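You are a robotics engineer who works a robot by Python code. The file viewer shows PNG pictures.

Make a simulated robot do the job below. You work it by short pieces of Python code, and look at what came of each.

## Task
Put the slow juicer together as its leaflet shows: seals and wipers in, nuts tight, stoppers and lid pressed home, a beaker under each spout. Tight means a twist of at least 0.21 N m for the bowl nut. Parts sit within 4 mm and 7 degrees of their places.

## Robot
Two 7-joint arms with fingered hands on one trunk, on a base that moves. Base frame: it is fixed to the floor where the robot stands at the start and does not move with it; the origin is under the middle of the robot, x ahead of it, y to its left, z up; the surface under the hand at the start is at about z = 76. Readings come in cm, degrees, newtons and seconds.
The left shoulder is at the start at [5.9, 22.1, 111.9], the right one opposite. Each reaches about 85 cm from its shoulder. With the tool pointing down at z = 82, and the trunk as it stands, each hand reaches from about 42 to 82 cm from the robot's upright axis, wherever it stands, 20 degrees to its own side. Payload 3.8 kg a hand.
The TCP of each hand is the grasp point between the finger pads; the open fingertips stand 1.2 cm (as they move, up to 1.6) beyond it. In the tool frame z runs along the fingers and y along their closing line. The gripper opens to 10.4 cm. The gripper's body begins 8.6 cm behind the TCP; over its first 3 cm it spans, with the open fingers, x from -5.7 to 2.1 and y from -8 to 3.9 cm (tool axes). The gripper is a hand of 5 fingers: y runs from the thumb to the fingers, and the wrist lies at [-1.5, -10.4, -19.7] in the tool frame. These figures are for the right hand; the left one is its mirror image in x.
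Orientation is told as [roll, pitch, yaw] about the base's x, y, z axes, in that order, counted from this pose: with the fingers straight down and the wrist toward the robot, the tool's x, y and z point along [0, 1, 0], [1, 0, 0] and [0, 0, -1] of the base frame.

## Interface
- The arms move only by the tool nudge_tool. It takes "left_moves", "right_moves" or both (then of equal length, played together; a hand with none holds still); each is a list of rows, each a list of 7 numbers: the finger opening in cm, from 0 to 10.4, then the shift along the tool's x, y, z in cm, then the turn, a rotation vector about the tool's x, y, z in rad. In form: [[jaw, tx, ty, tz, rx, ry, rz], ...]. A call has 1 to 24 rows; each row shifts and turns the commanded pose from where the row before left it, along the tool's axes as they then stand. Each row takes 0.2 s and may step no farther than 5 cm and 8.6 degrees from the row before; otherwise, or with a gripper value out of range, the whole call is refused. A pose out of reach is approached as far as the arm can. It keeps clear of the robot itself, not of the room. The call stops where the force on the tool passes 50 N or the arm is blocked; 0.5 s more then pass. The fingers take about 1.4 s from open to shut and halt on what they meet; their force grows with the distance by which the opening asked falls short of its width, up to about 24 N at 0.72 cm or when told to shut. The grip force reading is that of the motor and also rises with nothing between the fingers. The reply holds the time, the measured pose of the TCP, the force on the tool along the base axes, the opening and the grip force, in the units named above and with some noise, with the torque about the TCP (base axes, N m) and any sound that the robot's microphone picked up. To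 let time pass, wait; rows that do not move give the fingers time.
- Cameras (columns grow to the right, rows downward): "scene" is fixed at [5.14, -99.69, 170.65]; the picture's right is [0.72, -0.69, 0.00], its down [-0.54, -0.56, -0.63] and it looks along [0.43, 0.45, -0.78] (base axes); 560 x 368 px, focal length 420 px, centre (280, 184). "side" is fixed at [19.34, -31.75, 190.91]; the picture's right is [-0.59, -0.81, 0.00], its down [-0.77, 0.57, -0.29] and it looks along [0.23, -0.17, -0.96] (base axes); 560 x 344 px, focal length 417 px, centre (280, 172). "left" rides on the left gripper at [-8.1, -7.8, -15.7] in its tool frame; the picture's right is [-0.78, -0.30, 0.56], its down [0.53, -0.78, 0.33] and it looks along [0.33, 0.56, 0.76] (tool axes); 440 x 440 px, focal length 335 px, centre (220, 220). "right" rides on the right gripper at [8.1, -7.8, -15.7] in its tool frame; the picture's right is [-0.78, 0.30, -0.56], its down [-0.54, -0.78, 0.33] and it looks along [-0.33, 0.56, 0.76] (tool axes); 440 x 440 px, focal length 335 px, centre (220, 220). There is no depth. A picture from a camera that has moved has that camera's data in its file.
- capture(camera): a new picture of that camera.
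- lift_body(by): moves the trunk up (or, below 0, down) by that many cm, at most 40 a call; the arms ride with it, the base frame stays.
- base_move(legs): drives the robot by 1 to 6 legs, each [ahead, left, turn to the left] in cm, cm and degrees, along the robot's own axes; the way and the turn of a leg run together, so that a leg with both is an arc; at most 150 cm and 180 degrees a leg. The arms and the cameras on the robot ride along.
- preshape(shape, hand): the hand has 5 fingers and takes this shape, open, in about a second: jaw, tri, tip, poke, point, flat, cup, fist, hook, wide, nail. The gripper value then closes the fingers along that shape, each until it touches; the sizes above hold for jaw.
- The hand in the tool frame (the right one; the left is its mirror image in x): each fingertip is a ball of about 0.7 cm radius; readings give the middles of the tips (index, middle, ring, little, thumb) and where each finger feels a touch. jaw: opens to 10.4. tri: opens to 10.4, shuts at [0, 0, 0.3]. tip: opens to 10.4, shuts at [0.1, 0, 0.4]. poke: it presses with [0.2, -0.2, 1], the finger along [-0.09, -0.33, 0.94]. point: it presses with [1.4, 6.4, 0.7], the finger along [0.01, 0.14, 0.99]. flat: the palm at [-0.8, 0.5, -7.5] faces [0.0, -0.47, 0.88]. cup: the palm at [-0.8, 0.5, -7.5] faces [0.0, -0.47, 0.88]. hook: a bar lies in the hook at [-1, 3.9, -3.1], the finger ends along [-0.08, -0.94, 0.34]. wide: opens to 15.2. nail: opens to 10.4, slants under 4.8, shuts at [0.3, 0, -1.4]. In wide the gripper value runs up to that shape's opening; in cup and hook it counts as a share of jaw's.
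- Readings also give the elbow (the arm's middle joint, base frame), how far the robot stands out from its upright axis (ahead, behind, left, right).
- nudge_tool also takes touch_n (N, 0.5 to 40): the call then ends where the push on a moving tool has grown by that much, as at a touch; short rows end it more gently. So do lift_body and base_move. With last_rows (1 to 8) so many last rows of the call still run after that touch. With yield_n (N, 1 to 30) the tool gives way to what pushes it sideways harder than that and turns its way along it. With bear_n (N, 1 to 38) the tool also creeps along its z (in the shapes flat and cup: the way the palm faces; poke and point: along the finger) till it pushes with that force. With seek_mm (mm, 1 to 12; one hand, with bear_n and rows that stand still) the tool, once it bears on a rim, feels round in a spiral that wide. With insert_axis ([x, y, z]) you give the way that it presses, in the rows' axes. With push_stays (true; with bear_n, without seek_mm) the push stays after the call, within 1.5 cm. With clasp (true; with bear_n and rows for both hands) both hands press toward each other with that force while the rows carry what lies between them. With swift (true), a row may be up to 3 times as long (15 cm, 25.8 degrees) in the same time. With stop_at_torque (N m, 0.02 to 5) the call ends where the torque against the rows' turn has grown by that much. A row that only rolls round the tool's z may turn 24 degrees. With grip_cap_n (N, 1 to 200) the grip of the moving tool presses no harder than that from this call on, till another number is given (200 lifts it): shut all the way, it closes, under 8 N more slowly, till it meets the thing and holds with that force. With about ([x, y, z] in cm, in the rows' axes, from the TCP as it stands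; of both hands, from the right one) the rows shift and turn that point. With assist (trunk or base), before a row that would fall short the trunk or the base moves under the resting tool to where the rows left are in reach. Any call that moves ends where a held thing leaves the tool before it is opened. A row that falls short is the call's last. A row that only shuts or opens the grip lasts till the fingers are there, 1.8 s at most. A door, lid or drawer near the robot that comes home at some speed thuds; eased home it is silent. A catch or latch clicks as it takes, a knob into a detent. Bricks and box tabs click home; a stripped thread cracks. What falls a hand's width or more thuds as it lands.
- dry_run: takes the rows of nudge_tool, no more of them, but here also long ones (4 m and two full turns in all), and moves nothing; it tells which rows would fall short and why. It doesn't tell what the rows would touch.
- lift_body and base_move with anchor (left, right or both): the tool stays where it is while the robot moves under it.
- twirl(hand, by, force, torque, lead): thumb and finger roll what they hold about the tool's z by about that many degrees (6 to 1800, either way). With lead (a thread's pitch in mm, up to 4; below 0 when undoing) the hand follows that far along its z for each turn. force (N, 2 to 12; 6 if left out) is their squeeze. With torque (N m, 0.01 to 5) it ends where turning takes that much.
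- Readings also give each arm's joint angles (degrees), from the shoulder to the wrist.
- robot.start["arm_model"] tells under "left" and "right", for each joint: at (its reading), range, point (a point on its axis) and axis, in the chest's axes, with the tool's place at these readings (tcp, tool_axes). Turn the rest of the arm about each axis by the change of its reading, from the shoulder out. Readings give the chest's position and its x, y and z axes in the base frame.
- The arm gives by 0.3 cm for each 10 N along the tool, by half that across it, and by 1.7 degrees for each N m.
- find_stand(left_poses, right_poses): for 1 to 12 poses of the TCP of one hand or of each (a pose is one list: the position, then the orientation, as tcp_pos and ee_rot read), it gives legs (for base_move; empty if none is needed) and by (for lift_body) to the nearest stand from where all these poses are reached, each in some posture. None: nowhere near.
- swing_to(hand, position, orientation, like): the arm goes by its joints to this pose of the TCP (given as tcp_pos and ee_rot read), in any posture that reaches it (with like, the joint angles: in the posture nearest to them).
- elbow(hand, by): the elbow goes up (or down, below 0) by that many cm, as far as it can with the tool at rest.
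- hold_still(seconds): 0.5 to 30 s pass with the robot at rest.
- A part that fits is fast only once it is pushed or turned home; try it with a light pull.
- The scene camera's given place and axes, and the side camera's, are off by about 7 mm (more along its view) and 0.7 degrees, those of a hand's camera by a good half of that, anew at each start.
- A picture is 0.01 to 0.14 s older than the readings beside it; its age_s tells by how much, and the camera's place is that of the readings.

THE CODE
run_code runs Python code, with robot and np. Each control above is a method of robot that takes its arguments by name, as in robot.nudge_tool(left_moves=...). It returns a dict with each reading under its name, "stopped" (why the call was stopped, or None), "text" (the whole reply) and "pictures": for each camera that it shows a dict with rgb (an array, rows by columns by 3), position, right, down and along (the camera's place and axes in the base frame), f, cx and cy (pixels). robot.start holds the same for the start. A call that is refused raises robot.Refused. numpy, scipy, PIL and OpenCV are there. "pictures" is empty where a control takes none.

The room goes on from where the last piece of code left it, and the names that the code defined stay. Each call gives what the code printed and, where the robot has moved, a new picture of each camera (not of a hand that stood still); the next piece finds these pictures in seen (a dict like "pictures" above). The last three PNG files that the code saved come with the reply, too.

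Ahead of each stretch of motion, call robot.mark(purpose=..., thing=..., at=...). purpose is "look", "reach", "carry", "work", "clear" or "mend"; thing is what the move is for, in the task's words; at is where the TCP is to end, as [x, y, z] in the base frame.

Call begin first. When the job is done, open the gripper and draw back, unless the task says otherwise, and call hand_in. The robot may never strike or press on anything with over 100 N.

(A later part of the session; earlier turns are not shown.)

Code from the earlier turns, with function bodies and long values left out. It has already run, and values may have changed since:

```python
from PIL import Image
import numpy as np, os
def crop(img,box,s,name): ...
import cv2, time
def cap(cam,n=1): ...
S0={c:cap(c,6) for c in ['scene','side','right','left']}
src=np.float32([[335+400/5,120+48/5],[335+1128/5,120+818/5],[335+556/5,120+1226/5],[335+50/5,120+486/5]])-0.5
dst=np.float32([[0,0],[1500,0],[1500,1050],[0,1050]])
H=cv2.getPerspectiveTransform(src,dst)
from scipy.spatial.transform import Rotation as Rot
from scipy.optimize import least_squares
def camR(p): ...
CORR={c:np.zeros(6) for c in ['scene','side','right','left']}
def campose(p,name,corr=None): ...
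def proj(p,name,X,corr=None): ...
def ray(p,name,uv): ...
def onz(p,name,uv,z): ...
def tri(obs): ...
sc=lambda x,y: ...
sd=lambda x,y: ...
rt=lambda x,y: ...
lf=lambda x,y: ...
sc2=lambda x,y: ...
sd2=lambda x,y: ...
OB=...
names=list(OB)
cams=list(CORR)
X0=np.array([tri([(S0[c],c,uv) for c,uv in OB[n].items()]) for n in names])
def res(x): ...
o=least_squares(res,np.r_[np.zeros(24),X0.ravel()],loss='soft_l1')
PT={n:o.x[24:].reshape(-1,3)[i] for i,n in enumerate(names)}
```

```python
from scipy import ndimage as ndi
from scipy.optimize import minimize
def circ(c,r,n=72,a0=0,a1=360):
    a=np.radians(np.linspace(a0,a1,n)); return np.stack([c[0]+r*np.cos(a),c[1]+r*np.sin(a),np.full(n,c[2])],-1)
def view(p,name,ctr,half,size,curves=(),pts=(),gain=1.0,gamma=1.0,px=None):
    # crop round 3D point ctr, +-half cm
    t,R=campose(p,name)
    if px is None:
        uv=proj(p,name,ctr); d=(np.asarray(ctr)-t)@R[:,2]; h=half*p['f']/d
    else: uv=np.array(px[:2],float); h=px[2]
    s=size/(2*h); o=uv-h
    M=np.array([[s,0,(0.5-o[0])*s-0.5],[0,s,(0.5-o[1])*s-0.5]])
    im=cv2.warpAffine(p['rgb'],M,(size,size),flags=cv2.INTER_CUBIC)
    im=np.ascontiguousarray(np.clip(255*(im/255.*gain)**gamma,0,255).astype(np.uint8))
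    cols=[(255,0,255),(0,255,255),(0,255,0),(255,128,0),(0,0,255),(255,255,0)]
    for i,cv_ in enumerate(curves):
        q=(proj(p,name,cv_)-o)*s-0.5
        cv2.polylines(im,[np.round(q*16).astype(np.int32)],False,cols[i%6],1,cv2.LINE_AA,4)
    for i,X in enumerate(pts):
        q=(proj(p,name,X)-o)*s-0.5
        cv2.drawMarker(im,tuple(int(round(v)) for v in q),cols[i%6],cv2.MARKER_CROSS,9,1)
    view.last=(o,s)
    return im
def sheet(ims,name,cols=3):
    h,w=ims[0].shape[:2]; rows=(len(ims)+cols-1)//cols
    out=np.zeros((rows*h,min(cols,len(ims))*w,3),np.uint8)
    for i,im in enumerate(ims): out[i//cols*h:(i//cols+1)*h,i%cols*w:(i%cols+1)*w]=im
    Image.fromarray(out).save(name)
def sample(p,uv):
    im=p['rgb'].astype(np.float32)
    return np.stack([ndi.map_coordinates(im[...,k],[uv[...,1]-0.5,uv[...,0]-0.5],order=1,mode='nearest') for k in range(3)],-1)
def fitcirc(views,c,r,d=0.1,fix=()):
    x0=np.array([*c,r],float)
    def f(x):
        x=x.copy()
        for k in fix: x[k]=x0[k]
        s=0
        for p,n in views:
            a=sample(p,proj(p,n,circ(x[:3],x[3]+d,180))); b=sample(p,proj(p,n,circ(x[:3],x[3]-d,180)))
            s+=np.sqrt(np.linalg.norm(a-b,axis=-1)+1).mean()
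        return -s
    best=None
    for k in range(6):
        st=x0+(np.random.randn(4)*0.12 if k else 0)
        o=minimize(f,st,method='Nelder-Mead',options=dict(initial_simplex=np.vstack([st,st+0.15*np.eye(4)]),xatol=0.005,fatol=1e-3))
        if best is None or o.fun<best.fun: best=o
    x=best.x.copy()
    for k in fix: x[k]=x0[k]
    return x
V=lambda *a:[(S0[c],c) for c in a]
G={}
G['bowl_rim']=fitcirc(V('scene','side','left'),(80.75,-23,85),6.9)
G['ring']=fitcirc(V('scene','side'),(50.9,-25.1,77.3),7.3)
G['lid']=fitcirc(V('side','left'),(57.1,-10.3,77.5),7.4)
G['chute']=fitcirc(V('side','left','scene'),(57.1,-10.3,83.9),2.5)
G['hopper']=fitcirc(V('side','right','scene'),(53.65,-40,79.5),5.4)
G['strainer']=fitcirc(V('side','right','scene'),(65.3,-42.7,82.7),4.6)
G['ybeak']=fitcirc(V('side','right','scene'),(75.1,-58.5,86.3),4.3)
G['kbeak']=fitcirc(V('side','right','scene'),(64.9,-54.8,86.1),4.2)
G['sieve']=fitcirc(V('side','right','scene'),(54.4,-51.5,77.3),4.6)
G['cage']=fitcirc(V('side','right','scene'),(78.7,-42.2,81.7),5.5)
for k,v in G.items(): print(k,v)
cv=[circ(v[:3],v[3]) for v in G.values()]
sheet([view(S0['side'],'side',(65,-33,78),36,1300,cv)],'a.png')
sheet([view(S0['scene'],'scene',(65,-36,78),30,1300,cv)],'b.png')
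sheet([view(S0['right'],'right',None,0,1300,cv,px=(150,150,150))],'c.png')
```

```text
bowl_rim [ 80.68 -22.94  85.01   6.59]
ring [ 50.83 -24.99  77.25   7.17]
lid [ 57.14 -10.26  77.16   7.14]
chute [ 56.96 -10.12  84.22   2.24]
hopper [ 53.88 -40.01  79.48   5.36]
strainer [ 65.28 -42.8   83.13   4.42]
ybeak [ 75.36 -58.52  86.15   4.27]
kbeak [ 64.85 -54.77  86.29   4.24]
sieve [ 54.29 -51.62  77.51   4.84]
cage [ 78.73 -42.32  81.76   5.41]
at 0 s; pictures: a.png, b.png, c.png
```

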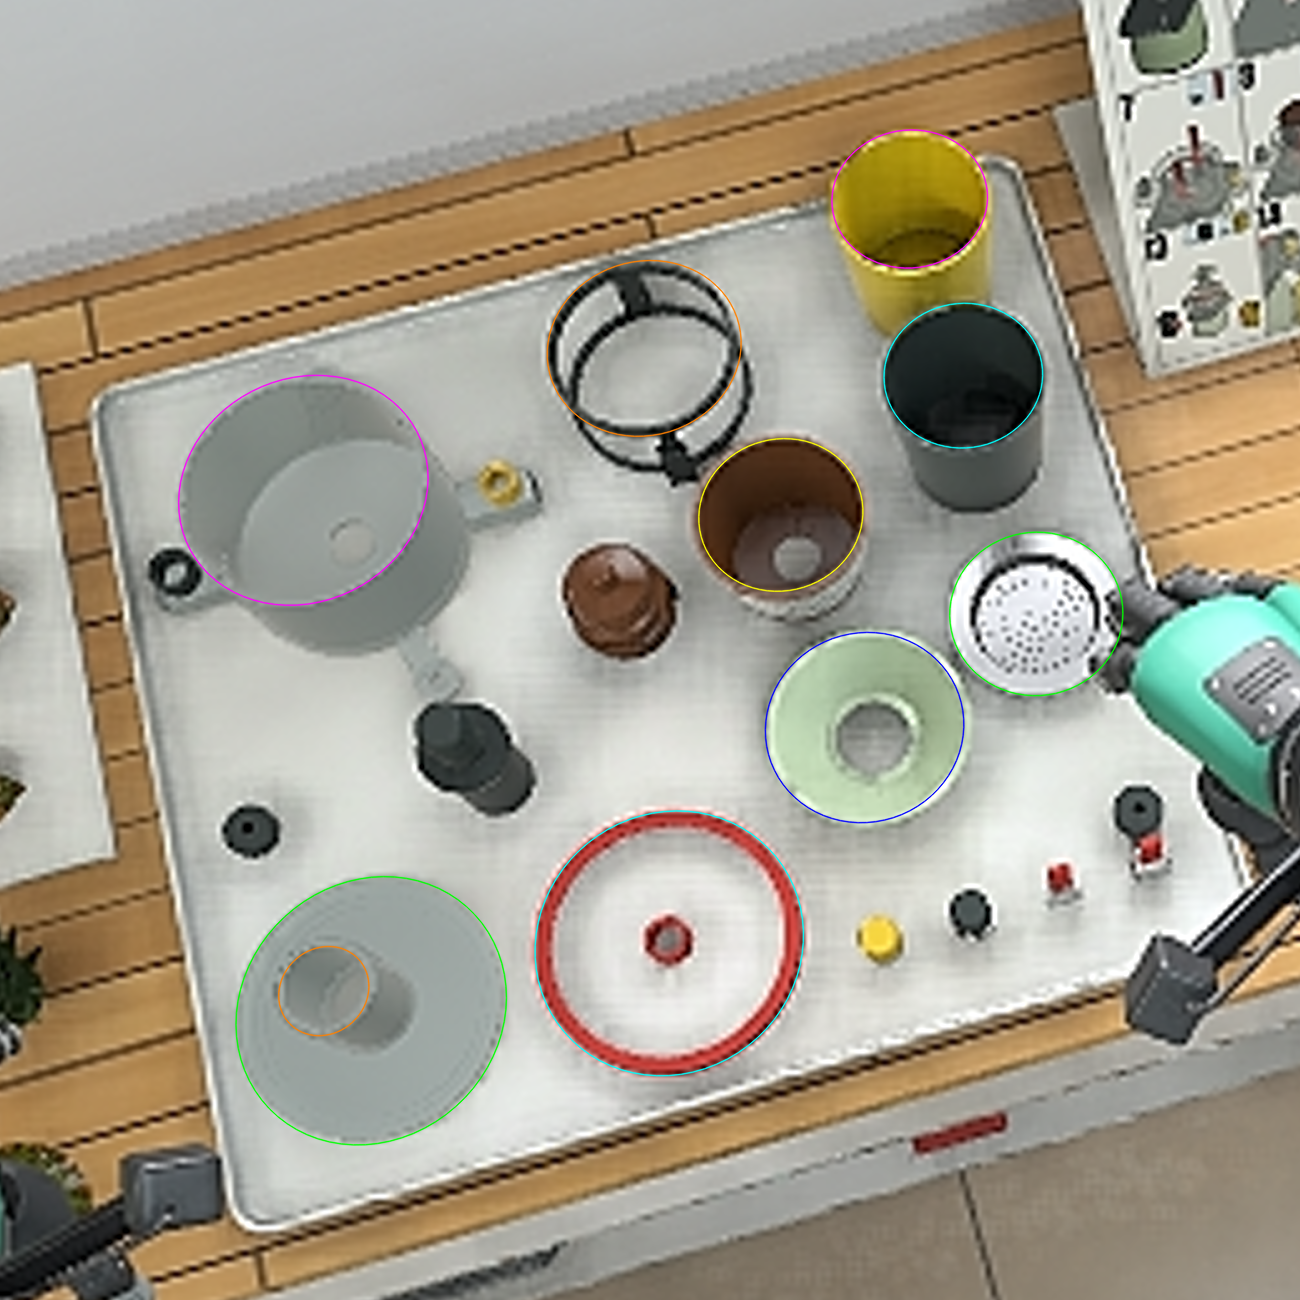

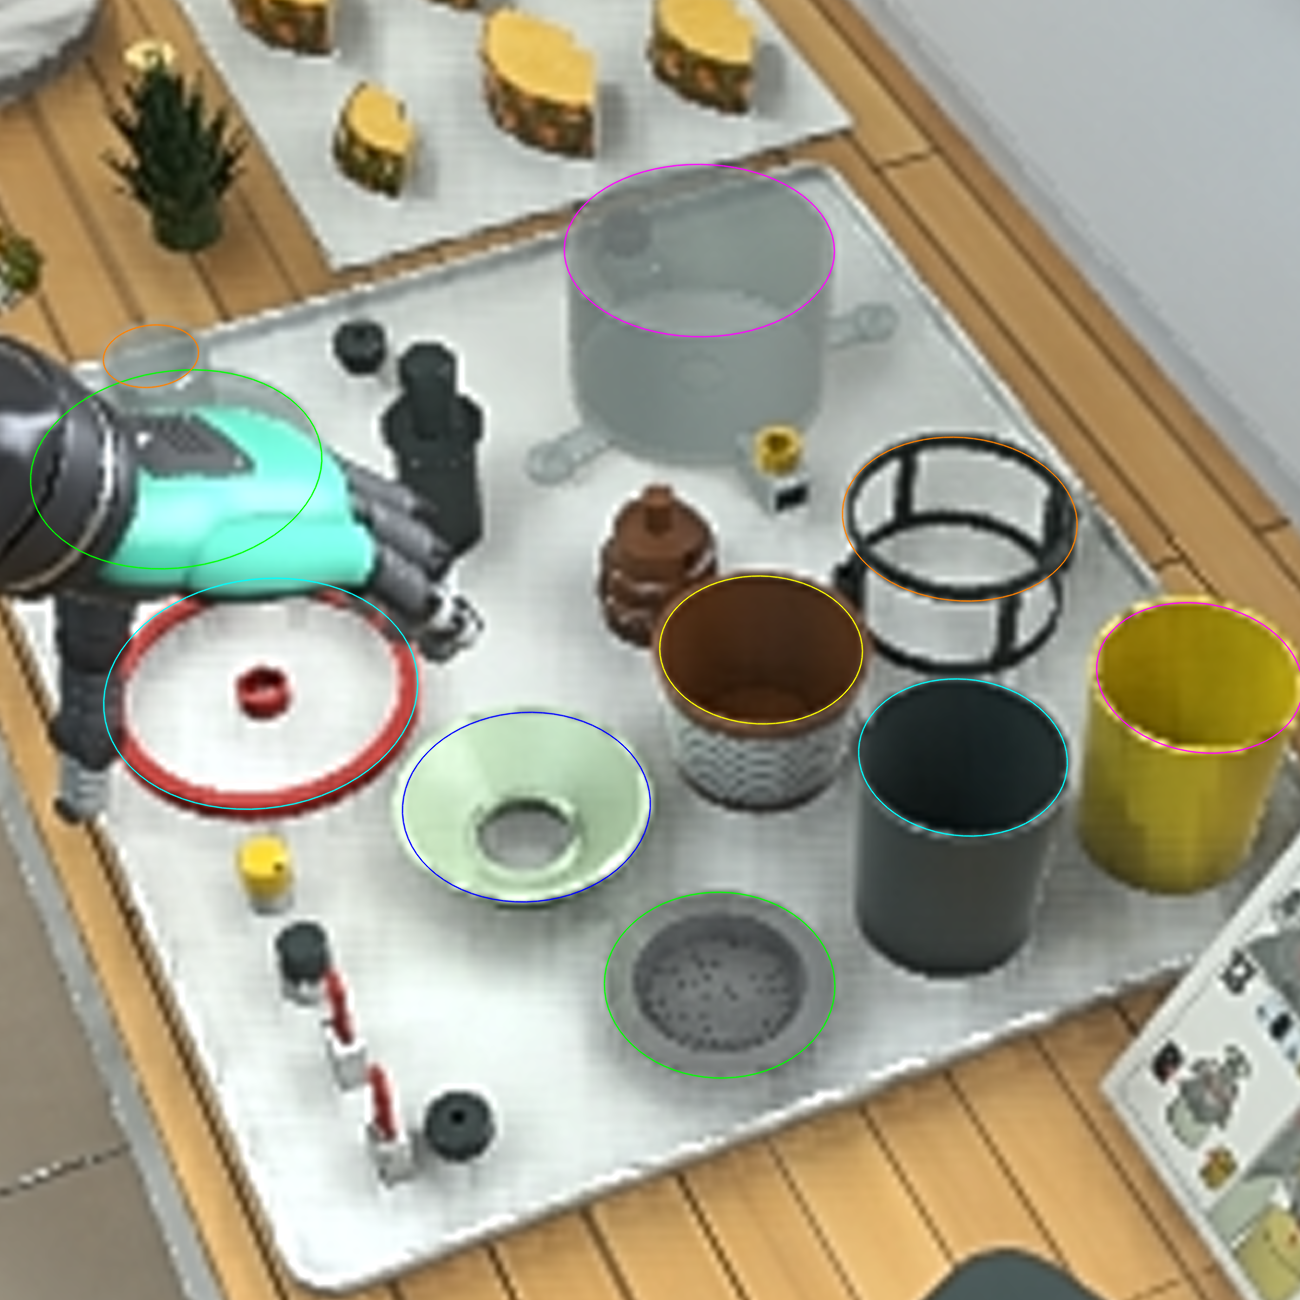

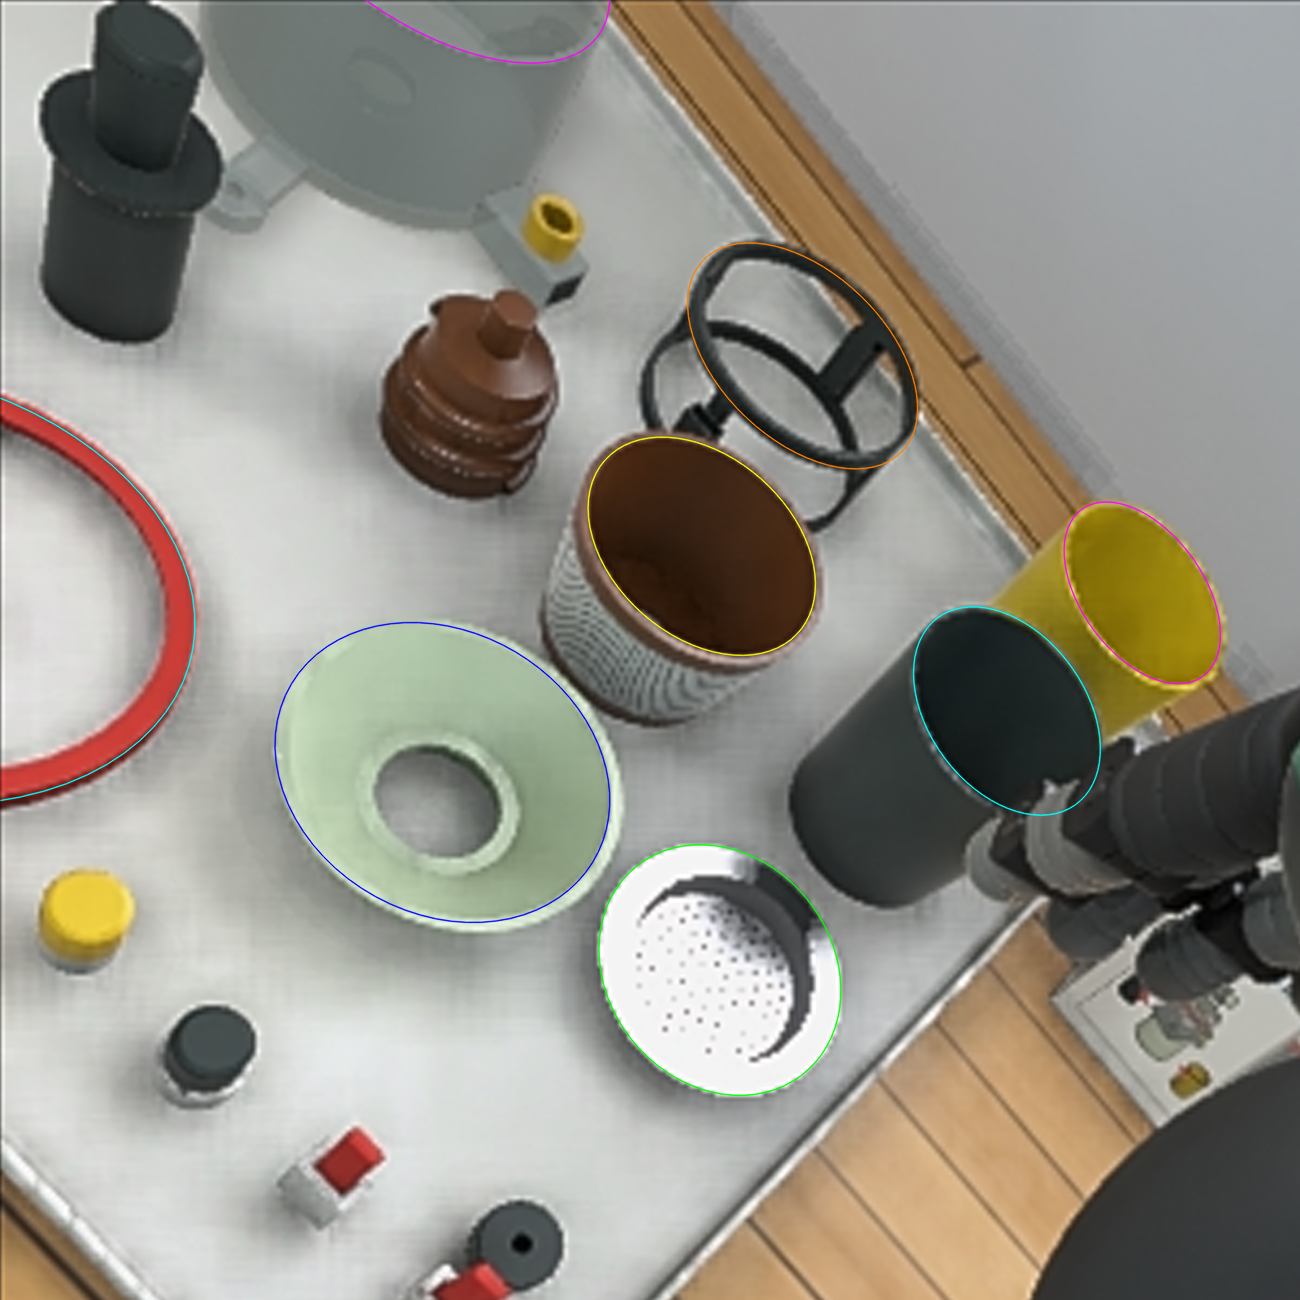

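```python
R0=np.array([[0,1,0],[1,0,0],[0,0,-1.]]).T
def ori(roll,pitch,yaw): return Rot.from_euler('xyz',[roll,pitch,yaw],degrees=True).as_matrix()@R0
def rpy(R): return Rot.from_matrix(R@R0.T).as_euler('xyz',degrees=True)
AM=robot.start['arm_model']
def rotax(a,t):
    K=np.array([[0,-a[2],a[1]],[a[2],0,-a[0]],[-a[1],a[0],0]]); return np.eye(3)+np.sin(t)*K+(1-np.cos(t))*K@K
def fk(h,q):
    m=AM[h]; R=np.eye(3); t=np.zeros(3); ax=[];pt=[]
    for i in range(7):
        a=np.array(m['axis'][i]); a=a/np.linalg.norm(a); p=np.array(m['point'][i])
        ax.append(R@a); pt.append(R@p+t)
        Ri=rotax(a,np.radians(q[i]-m['at'][i])); t=R@(p-Ri@p)+t; R=R@Ri
    return R@np.array(m['tcp'])+t, R@np.array(m['tool_axes']).T, np.array(ax),np.array(pt)
def ik(h,p,R,q0,it=60,margin=3):
    rg=np.array(AM[h]['range']); q=np.array(q0,float); lo=rg[:,0]+margin; hi=rg[:,1]-margin; mid=rg.mean(1); hw=(rg[:,1]-rg[:,0])/2
    for k in range(it):
        x,Rr,ax,pt=fk(h,q); e=np.r_[p-x,20*Rot.from_matrix(R@Rr.T).as_rotvec()]
        J=np.vstack([np.cross(ax,x-pt).T,20*ax.T])
        free=np.ones(7,bool)
        for _ in range(3):
            Jf=J*free; Ji=Jf.T@np.linalg.inv(Jf@Jf.T+1.0*np.eye(6))
            g=-((q-mid)/hw)**5*0.15*free*(k<it-15)
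            dq=Ji@e+(np.eye(7)-Ji@Jf)@g
            bad=((q<=lo+1e-6)&(dq<0))|((q>=hi-1e-6)&(dq>0))
            if not bad.any(): break
            free&=~bad
        dq=np.degrees(dq); dq*=min(1,15/np.abs(dq).max()); q=np.clip(q+dq,lo,hi)
    x,Rr,ax,pt=fk(h,q); err=np.linalg.norm(np.r_[p-x,20*Rot.from_matrix(R@Rr.T).as_rotvec()])
    return q,err,pt
ST=robot.start
def chest_for(n,l,head,dz,pitch=9.9):
    N=np.array([.941,-.338,0]);L=np.array([.338,.941,0])
    Rz=Rot.from_euler('z',head,degrees=True).as_matrix()
    return n*N+l*L+Rz@np.array([2.05,0,112.6+dz]), Rz@Rot.from_euler('y',pitch,degrees=True).as_matrix()
def test(h,p,yaw,ch):
    c,Rc=ch; best=None
    for q0 in ([40,25,-20 if h=='left' else 20,80,0,-70,0],AM[h]['at']):
        q,e,pt=ik(h,Rc.T@(np.array(p)-c),Rc.T@ori(0,0,yaw),q0,it=45)
        if best is None or e<best[1]: best=(q,e)
        if e<0.05: break
    return best
POSES=[('right','seal',(50.9,-25,77.7),20),('right','shaft',(36.8,-79.5,90),-20),('right','shaftHi',(36.8,-79.5,100),-20),
('left','bowl',(80.7,-23,83),-60),('left','bowlP',(36.8,-79.5,103),-37),('left','nutA',(69,-10,78),-20),('left','studF',(46.8,-78.8,91),-86),
('right','nutB',(41.7,-49.5,78),-60),('right','studN',(27.5,-83.1,91),-68),('right','ycol',(36,-88.6,95),4),('left','kcol',(35.5,-70.5,95),-10),('left','kstop',(42.4,-38.8,78.5),-20),
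('left','cage',(78.7,-42.3,81),-30),('right','cage',(78.7,-42.3,81),0),('right','strainer',(65.3,-42.8,82),0),('right','auger',(67.5,-33.4,84),10),('right','augerP',(36.8,-79.5,107),-20),
('left','lid',(57,-10.2,83),-20),('left','lidP',(36.8,-79.5,108),-60),('left','pusher',(64,-22.4,86),-20),('left','pusherP',(36.8,-79.5,119),-60),('right','pusher',(64,-22.4,86),20),('right','pusherP',(36.8,-79.5,119),-20),
('right','ybeak',(75.3,-58.5,85),0),('right','ybeakP',(38,-92,85),0),('left','kbeak',(64.9,-54.8,85),-20),('left','kbeakP',(35,-67,85),-10)]
t0=time.time()
for (n,l,hd,dz) in [(6,-35,-20,0),(6,-42,-20,0),(6,-42,-20,8),(6,-42,-30,0)]:
    ch=chest_for(n,l,hd,dz)
    print((n,l,hd,dz),[(h[0],nm,round(test(h,p,y,ch)[1],1)) for h,nm,p,y in POSES if test(h,p,y,ch)[1]>0.1])
print(time.time()-t0)
for hh in ['left','right']:
    pl=[[*p,0,0,y] for h,nm,p,y in POSES if h==hh][:12]
r=robot.find_stand(left_poses=[[*p,0,0,y] for h,nm,p,y in POSES if h=='left' and nm not in('pusherP',)][:12],right_poses=[[*p,0,0,y] for h,nm,p,y in POSES if h=='right' and nm not in('pusherP','pusher','cage')][:12])
print(r)
```

```text
(6, -35, -20, 0) [('r', 'seal', np.float64(0.2)), ('l', 'bowl', np.float64(7.2)), ('l', 'bowlP', np.float64(2.6)), ('l', 'studF', np.float64(2.9)), ('l', 'cage', np.float64(4.5)), ('r', 'cage', np.float64(13.2)), ('r', 'strainer', np.float64(2.4)), ('r', 'auger', np.float64(6.7)), ('l', 'lidP', np.float64(1.0)), ('l', 'pusherP', np.float64(3.2)), ('r', 'pusher', np.float64(10.7)), ('r', 'ybeak', np.float64(9.5))]
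(6, -42, -20, 0) [('r', 'seal', np.float64(7.2)), ('l', 'bowl', np.float64(9.4)), ('l', 'studF', np.float64(0.2)), ('l', 'cage', np.float64(5.2)), ('r', 'cage', np.float64(16.8)), ('r', 'strainer', np.float64(6.3)), ('r', 'auger', np.float64(12.0)), ('r', 'pusher', np.float64(17.7)), ('r', 'ybeak', np.float64(12.9))]
(6, -42, -20, 8) [('r', 'seal', np.float64(7.9)), ('l', 'bowl', np.float64(11.4)), ('l', 'studF', np.float64(0.7)), ('l', 'cage', np.float64(7.1)), ('r', 'cage', np.float64(18.5)), ('r', 'strainer', np.float64(7.6)), ('r', 'auger', np.float64(13.1)), ('r', 'pusher', np.float64(18.0)), ('r', 'ybeak', np.float64(13.9))]
(6, -42, -30, 0) [('r', 'seal', np.float64(15.6)), ('l', 'bowl', np.float64(7.6)), ('l', 'cage', np.float64(2.1)), ('r', 'cage', np.float64(22.9)), ('r', 'strainer', np.float64(12.8)), ('r', 'auger', np.float64(20.0)), ('r', 'pusher', np.float64(25.5)), ('r', 'ybeak', np.float64(14.1))]
6.7170281410217285
{'stopped': None, 'text': 'legs: None\nby: None', 'legs': None, 'by': None, 'pictures': {}}
at 0 s; pictures: scene, side
```

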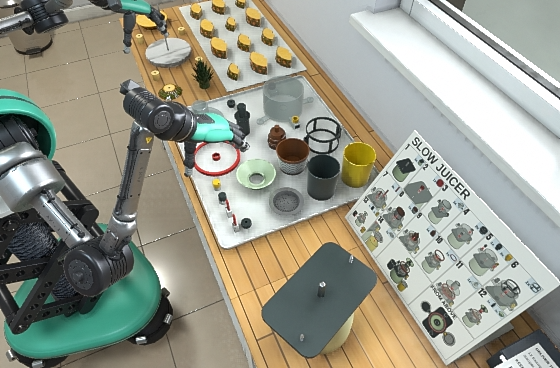

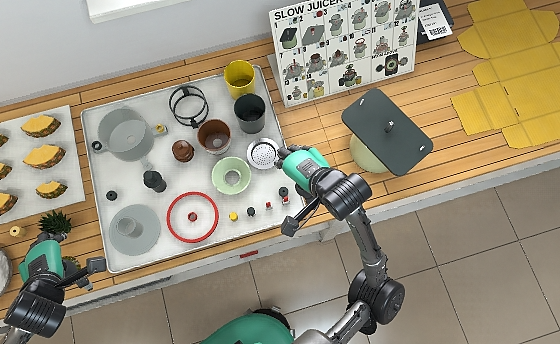

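```python
def tcp(r,h): return np.array(r[h+'_tcp_pos'],float), ori(*r[h+'_ee_rot'])
def row_between(p0,Ra,p1,Rb,jaw):
    return [jaw,*(Ra.T@(p1-p0)),*Rot.from_matrix(Ra.T@Rb).as_rotvec()]
p0,Ra=tcp(ST,'right')
for x in [70,76,80,84,88,92,96,100]:
    r=robot.dry_run(right_moves=[[float(v) for v in row_between(p0,Ra,np.array([x,-25,82.]),ori(0,0,0),10)]])
    print(x,r['text'])
    r=robot.find_stand(right_poses=[[x,-25,82,0,0,0]]); print('   ',r['legs'],r['by'])
for z in [110,120,130,140]:
    r=robot.find_stand(right_poses=[[60,-25,z,0,0,0]]); print(z,'   ',r['legs'],r['by'])
```

```text
70 every row is in reach
right fingertips at the last pose, as now bent (base frame): [[75.8, -24.4, 81.7], [75.9, -26.1, 81.6], [75.9, -27.8, 82.0], [75.7, -29.3, 83.9], [64.1, -25.0, 81.8]]
    [] -10.0
76 every row is in reach
right fingertips at the last pose, as now bent (base frame): [[81.8, -24.4, 81.7], [81.9, -26.1, 81.6], [81.9, -27.8, 82.0], [81.7, -29.3, 83.9], [70.1, -25.0, 81.8]]
    [[7.5, 0.0, 0.0]] -10.0
80 right hand would fall short: row 1 (row 1: the arm is stretched; short by 2.8 cm and 0.0 degrees; the last pose is in reach with the trunk moved by -15.0 cm; with assist the robot looks for a place from which the rows are in reach)
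right fingertips at the last pose, as now bent (base frame): [[85.8, -24.4, 81.7], [85.9, -26.1, 81.6], [85.9, -27.8, 82.0], [85.7, -29.3, 83.9], [74.1, -25.0, 81.8]]
    [[15.0, 0.0, 0.0]] 0.0
84 right hand would fall short: row 1 (row 1: the arm is stretched; short by 7.5 cm and 0.0 degrees; the last pose is in reach with the trunk moved by -15.0 cm; with assist the robot looks for a place from which the rows are in reach)
right fingertips at the last pose, as now bent (base frame): [[89.8, -24.4, 81.7], [89.9, -26.1, 81.6], [89.9, -27.8, 82.0], [89.7, -29.3, 83.9], [78.1, -25.0, 81.8]]
    [[15.0, 0.0, 0.0]] -10.0
88 right hand would fall short: row 1 (row 1: the arm is stretched; short by 12.1 cm and 0.0 degrees; no clear posture reaches the last pose from here; it does with the base 10.0 cm ahead and 0.0 to the left and the trunk moved by -15.0; with assist the robot looks for a place from which the rows are in reach)
right fingertips at the last pose, as now bent (base frame): [[93.8, -24.4, 81.7], [93.9, -26.1, 81.6], [93.9, -27.8, 82.0], [93.7, -29.3, 83.9], [82.1, -25.0, 81.8]]
    [[15.0, 0.0, 0.0]] -20.0
92 right hand would fall short: row 1 (row 1: the arm is stretched; short by 16.6 cm and 0.0 degrees; no clear posture reaches the last pose from here; it does with the base 20.0 cm ahead and 0.0 to the left; with assist the robot looks for a place from which the rows are in reach)
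right fingertips at the last pose, as now bent (base frame): [[97.8, -24.4, 81.7], [97.9, -26.1, 81.6], [97.9, -27.8, 82.0], [97.7, -29.3, 83.9], [86.1, -25.0, 81.8]]
    [[15.0, 0.0, 0.0], [0.0, 0.0, 15.0]] -20.0
96 right hand would fall short: row 1 (row 1: the arm is stretched; short by 21.1 cm and 0.0 degrees; no clear posture reaches the last pose from here; it does with the base 20.0 cm ahead and 0.0 to the left and the trunk moved by -15.0; with assist the robot looks for a place from which the rows are in reach)
right fingertips at the last pose, as now bent (base frame): [[101.8, -24.4, 81.7], [101.9, -26.1, 81.6], [101.9, -27.8, 82.0], [101.7, -29.3, 83.9], [90.1, -25.0, 81.8]]
    [[15.0, 0.0, 0.0], [0.0, 0.0, 30.0]] -20.0
100 right hand would fall short: row 1 (row 1: the arm is stretched; short by 25.5 cm and 0.0 degrees; no clear posture reaches the last pose from here; it does with the base 20.0 cm ahead and 0.0 to the left and the trunk moved by -15.0; with assist the robot looks for a place from which the rows are in reach)
right fingertips at the last pose, as now bent (base frame): [[105.8, -24.4, 81.7], [105.9, -26.1, 81.6], [105.9, -27.8, 82.0], [105.7, -29.3, 83.9], [94.1, -25.0, 81.8]]
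    [[15.0, 0.0, 0.0], [0.0, 0.0, 30.0]] -20.0
110     [] 0.0
120     [] 10.0
130     [[7.5, 0.0, 0.0]] 10.0
140     [[7.5, 0.0, 0.0]] 20.0
at 0 s; pictures: scene, side
```

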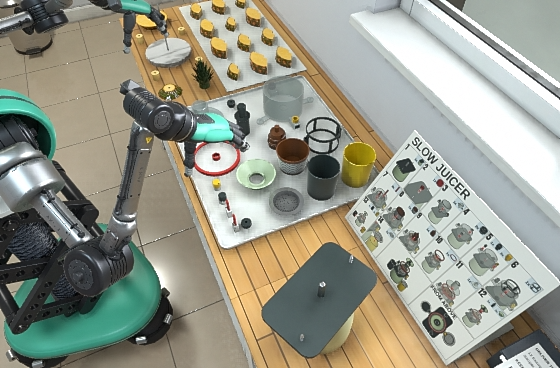

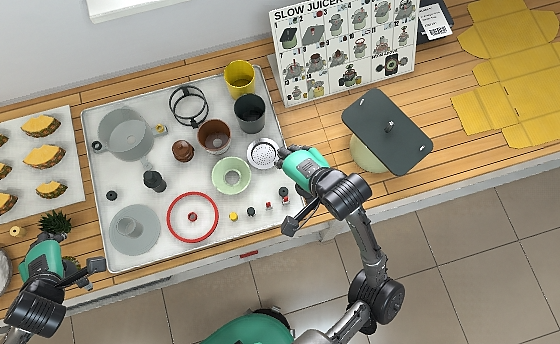

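```python
SH={'left':np.array([3.97,22.12,0]),'right':np.array([3.97,-22.1,0])}
def wdist(h,p,yaw,ch):
    c,Rc=ch; W=np.array(p)+ori(0,0,yaw)@np.array([1.5 if h=='left' else -1.5,-10.4,-19.7]); return np.linalg.norm(W-(c+Rc@SH[h]))
def chest2(n,l,hd,by):
    c,Rc=chest_for(n,l,hd,by,9.9-0.8*by); return c+(-by*0.45)*np.array([np.cos(np.radians(hd)),np.sin(np.radians(hd)),0]),Rc
for (n,l,hd,by) in [(8,-36,-20,-15),(8,-40,-20,-15),(8,-36,-28,-15),(8,-40,-25,-15),(8,-38,-24,0)]:
    ch=chest2(n,l,hd,by); print((n,l,hd,by))
    print(' bowl',[(y,round(wdist('left',(80.7,-23,83),y,ch)),round(wdist('left',(36.8,-79.5,103),y+23.5,ch))) for y in(-45,-30,-15,0)])
    L=[('left','studF',(46.8,-78.8,91),-86),('left','kcol',(35.5,-70.5,95),0),('left','cage',(78.7,-42.3,81),-25),('left','nutA',(69,-10,78),0),('left','kstop',(42.4,-38.8,78.5),-30),('left','shaft',(36.8,-79.5,90),-55),
       ('right','nutB',(41.7,-49.5,78),0),('right','studN',(27.5,-83.1,91),-68),('right','ystop',(44,-34.2,78.5),20),('right','ycol',(36,-88.6,95),4),('right','ybeak',(75.3,-58.5,85),5),('right','sieve',(54.3,-51.6,78),10),('right','shaft',(36.8,-79.5,100),-20)]
    print('  ',[(h[0],nm,round(wdist(h,p,y,ch)),round(float(test(h,p,y,ch)[1]),1)) for h,nm,p,y in L])
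rr=[robot.capture(camera='left') for i in range(6)]
print(rr[0].keys())
print(np.array([r['pictures']['left']['position'] for r in rr]))
print(np.array([r['pictures']['left']['along'] for r in rr])*100)
crop(S0['scene']['rgb'],(0,180,260,368),5,'a.png')
```

```text
(8, -36, -20, -15)
 bowl [(-45, 60, 62), (-30, 58, 64), (-15, 57, 66), (0, 56, 69)]
   [('l', 'studF', 60, 0.0), ('l', 'kcol', 53, 0.0), ('l', 'cage', 58, 0.0), ('l', 'nutA', 45, 0.0), ('l', 'kstop', 23, 2.4), ('l', 'shaft', 55, 0.0), ('r', 'nutB', 34, 0.2), ('r', 'studN', 30, 0.0), ('r', 'ystop', 42, 0.0), ('r', 'ycol', 43, 0.0), ('r', 'ybeak', 66, 3.1), ('r', 'sieve', 45, 0.0), ('r', 'shaft', 39, 0.0)]
(8, -40, -20, -15)
 bowl [(-45, 62, 59), (-30, 60, 61), (-15, 58, 63), (0, 57, 66)]
   [('l', 'studF', 58, 0.0), ('l', 'kcol', 50, 0.0), ('l', 'cage', 58, 0.0), ('l', 'nutA', 48, 0.0), ('l', 'kstop', 23, 2.7), ('l', 'shaft', 52, 0.0), ('r', 'nutB', 36, 0.0), ('r', 'studN', 29, 0.0), ('r', 'ystop', 45, 0.0), ('r', 'ycol', 42, 0.0), ('r', 'ybeak', 68, 6.2), ('r', 'sieve', 47, 0.0), ('r', 'shaft', 39, 0.0)]
(8, -36, -28, -15)
 bowl [(-45, 59, 59), (-30, 56, 61), (-15, 55, 63), (0, 54, 66)]
   [('l', 'studF', 57, 0.0), ('l', 'kcol', 50, 0.0), ('l', 'cage', 55, 0.0), ('l', 'nutA', 44, 0.0), ('l', 'kstop', 20, 4.5), ('l', 'shaft', 51, 0.0), ('r', 'nutB', 37, 0.0), ('r', 'studN', 32, 0.0), ('r', 'ystop', 45, 0.0), ('r', 'ycol', 45, 0.0), ('r', 'ybeak', 70, 5.2), ('r', 'sieve', 49, 0.0), ('r', 'shaft', 42, 0.0)]
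(8, -40, -25, -15)
 bowl [(-45, 61, 57), (-30, 59, 59), (-15, 57, 61), (0, 56, 64)]
   [('l', 'studF', 56, 0.0), ('l', 'kcol', 48, 0.0), ('l', 'cage', 57, 0.0), ('l', 'nutA', 47, 0.0), ('l', 'kstop', 21, 4.0), ('l', 'shaft', 50, 0.0), ('r', 'nutB', 38, 0.0), ('r', 'studN', 31, 0.0), ('r', 'ystop', 47, 0.0), ('r', 'ycol', 43, 0.0), ('r', 'ybeak', 70, 5.3), ('r', 'sieve', 50, 0.0), ('r', 'shaft', 40, 0.0)]
(8, -38, -24, 0)
 bowl [(-45, 66, 58), (-30, 64, 60), (-15, 63, 62), (0, 62, 65)]
   [('l', 'studF', 61, 0.0), ('l', 'kcol', 51, 0.0), ('l', 'cage', 64, 1.4), ('l', 'nutA', 53, 0.0), ('l', 'kstop', 31, 0.0), ('l', 'shaft', 55, 0.0), ('r', 'nutB', 44, 0.0), ('r', 'studN', 34, 0.0), ('r', 'ystop', 51, 0.0), ('r', 'ycol', 46, 0.0), ('r', 'ybeak', 74, 11.9), ('r', 'sieve', 55, 0.0), ('r', 'shaft', 40, 0.0)]
dict_keys(['stopped', 'text', 'taken', 'pictures'])
[[ 41.12 -10.43 122.07]
 [ 41.12 -10.43 122.07]
 [ 41.12 -10.43 122.07]
 [ 41.12 -10.43 122.07]
 [ 41.12 -10.43 122.07]
 [ 41.12 -10.43 122.07]]
[[ 55.71  33.29 -76.08]
 [ 55.71  33.29 -76.08]
 [ 55.71  33.29 -76.08]
 [ 55.71  33.29 -76.08]
 [ 55.71  33.29 -76.08]
 [ 55.71  33.29 -76.08]]
at 0 s; pictures: a.png
```

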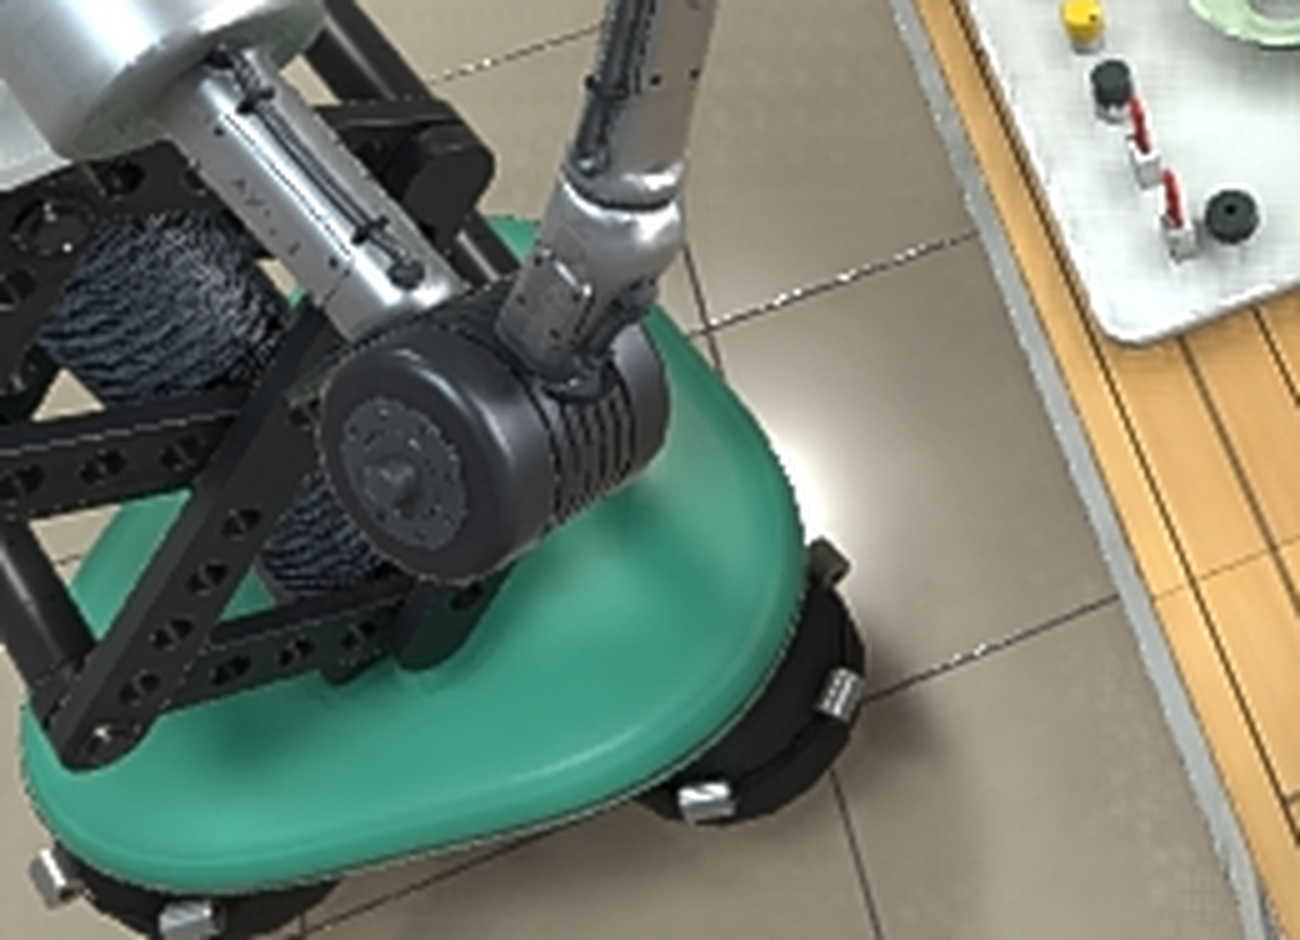

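```python
N_=np.array([.941,-.338,0]);L_=np.array([.338,.941,0])
def TF(n,l,z): return n*N_+l*L_+np.array([0,0,z])
def toT(p): return np.array([p@N_,p@L_,p[2]])
cv=[np.array([TF(44.3,l,76) for l in(30,-130)]),np.array([TF(44.3,l,0) for l in(30,-130)]),circ((0,0,8),33),circ(TF(8,-38,8),33)]
sheet([view(S0['side'],'side',None,0,1400,cv,px=(330,200,200))],'a.png')
sheet([view(S0['scene'],'scene',None,0,1200,cv,px=(150,220,160))],'b.png')
for uv in [(173,310),(166,292),(160,285),(141,342)]: print(onz(S0['scene'],'scene',uv,10))
```

```text
[ 20.35 -23.95  10.  ]
[ 22.63 -15.73  10.  ]
[ 22.59 -11.48  10.  ]
[  4.53 -26.01  10.  ]
at 0 s; pictures: a.png, b.png
```

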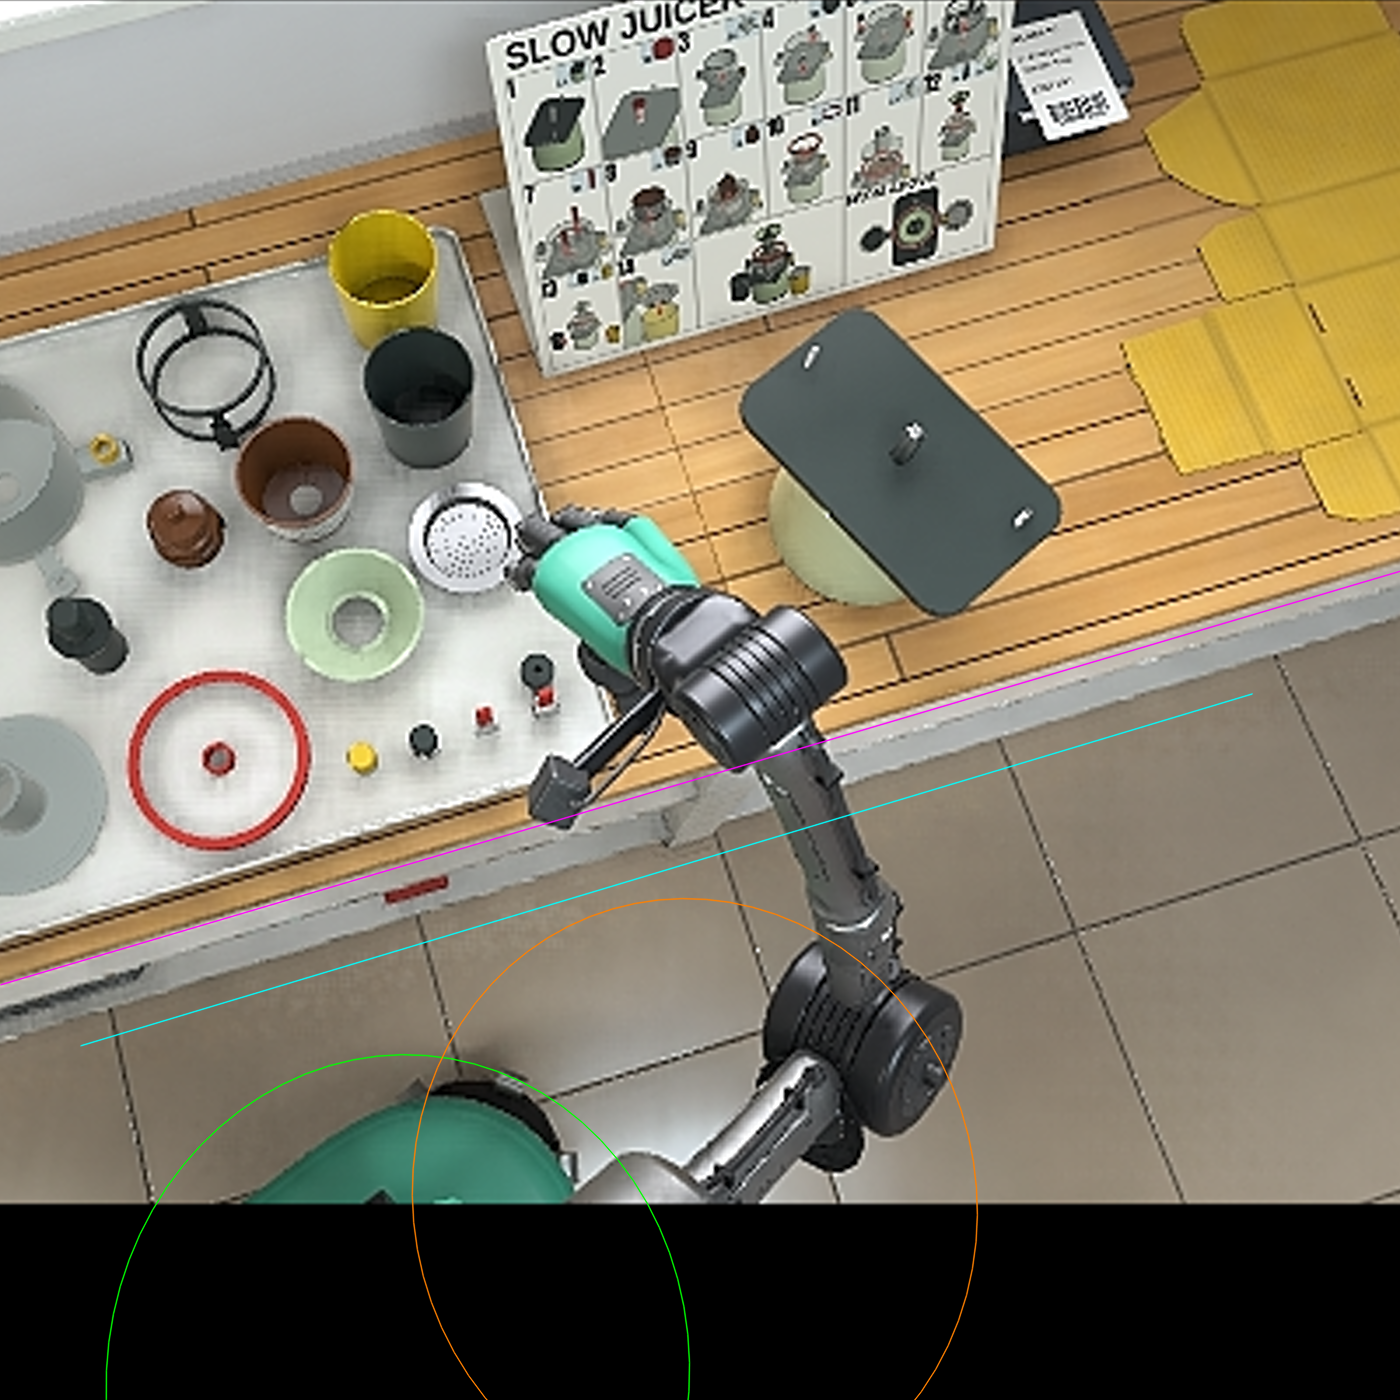

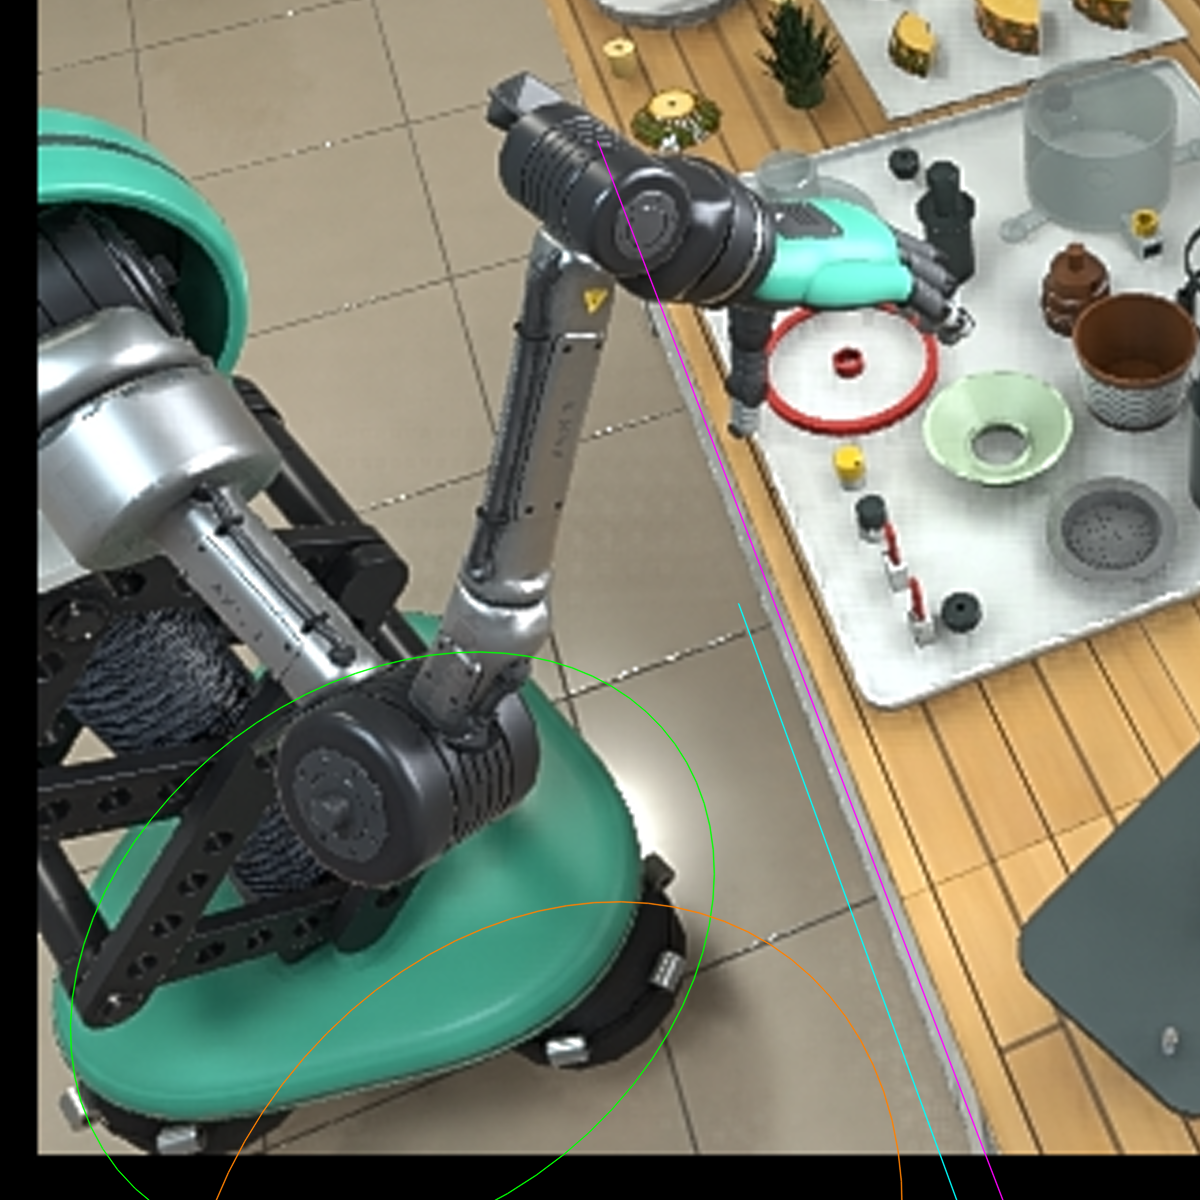

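```python
def okyaws(h,p,ch,ys):
    return [y for y in ys if test(h,p,y,ch)[1]<0.1]
for (n,l,hd) in [(12,-38,-22),(13,-36,-25)]:
    ch=chest_for(n,l,hd,0); print((n,l,hd),TF(n,l,0))
    for h,nm,p,ys in [('left','bowl',(80.7,-23,83),range(-60,16,15)),('left','bowlP',(36.8,-79.5,103),range(-30,31,15)),('left','bowlP2',(36.8,-79.5,95),range(-30,31,15)),
        ('left','studF',(46.8,-78.8,91),range(-115,-54,15)),('left','kcol',(35.5,-70.5,95),range(-30,31,15)),('left','cage',(78.7,-42.3,81),range(-75,16,15)),('left','kstop',(42.4,-38.8,78.5),range(-90,31,30)),
        ('left','wip1',(40.6,-43.5,82),range(-110,71,30)),('left','hi',(36.8,-79.5,108),range(-90,1,30)),('left','ring',(50.9,-25,77.5),range(-90,31,30)),
        ('right','nutB',(41.7,-49.5,78),range(-60,61,30)),('right','studN',(27.5,-83.1,91),range(-110,-30,15)),('right','ystop',(44,-34.2,78.5),range(-30,91,30)),('right','ycol',(36,-88.6,95),range(-30,31,15)),('right','wip2',(39,-48.3,82),range(-110,71,30)),('right','hi',(36.8,-79.5,104),range(-90,61,30))]:
        print('  ',h,nm,okyaws(h,p,ch,ys))
```

```text
(12, -38, -22) [ -1.55 -39.81   0.  ]
   left bowl [-30, -15, 0, 15]
   left bowlP [-30, -15]
   left bowlP2 [-30, -15]
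   left studF [-100, -85, -70, -55]
   left kcol [-30, -15, 0, 15, 30]
   left cage [-45, -30, -15, 0, 15]
   left kstop [-90, -60, -30, 0, 30]
   left wip1 [-110, -80, -50, -20, 10, 40]
   left hi [-90, -60, -30]
   left ring [-90, -60, -30, 0, 30]
   right nutB [-60, -30, 0, 30, 60]
   right studN [-110, -95, -80, -65, -50, -35]
   right ystop [-30, 0, 30, 60, 90]
   right ycol [-30, -15, 0, 15, 30]
   right wip2 [-80, -50, -20, 10, 40, 70]
   right hi [-90, -60, -30, 0, 30, 60]
(13, -36, -25) [  0.06 -38.27   0.  ]
   left bowl [-45, -30, -15, 0, 15]
   left bowlP [-30, -15]
   left bowlP2 [-30, -15]
   left studF [-115, -100, -85, -70, -55]
   left kcol [-30, -15, 0, 15, 30]
   left cage [-60, -45, -30, -15, 0, 15]
   left kstop [-90, -60, 0, 30]
   left wip1 [-110, -80, -50, 10, 40]
   left hi [-90, -60, -30]
   left ring [-90, -60, -30, 0, 30]
   right nutB [-60, -30, 0, 30, 60]
   right studN [-110, -95, -80, -65, -50, -35]
   right ystop [-30, 0, 30, 60, 90]
   right ycol [-30, -15, 0, 15, 30]
   right wip2 [-80, -50, -20, 10, 40, 70]
   right hi [-90, -60, -30, 0, 30, 60]
at 0 s; pictures: none, as the robot has not moved
```

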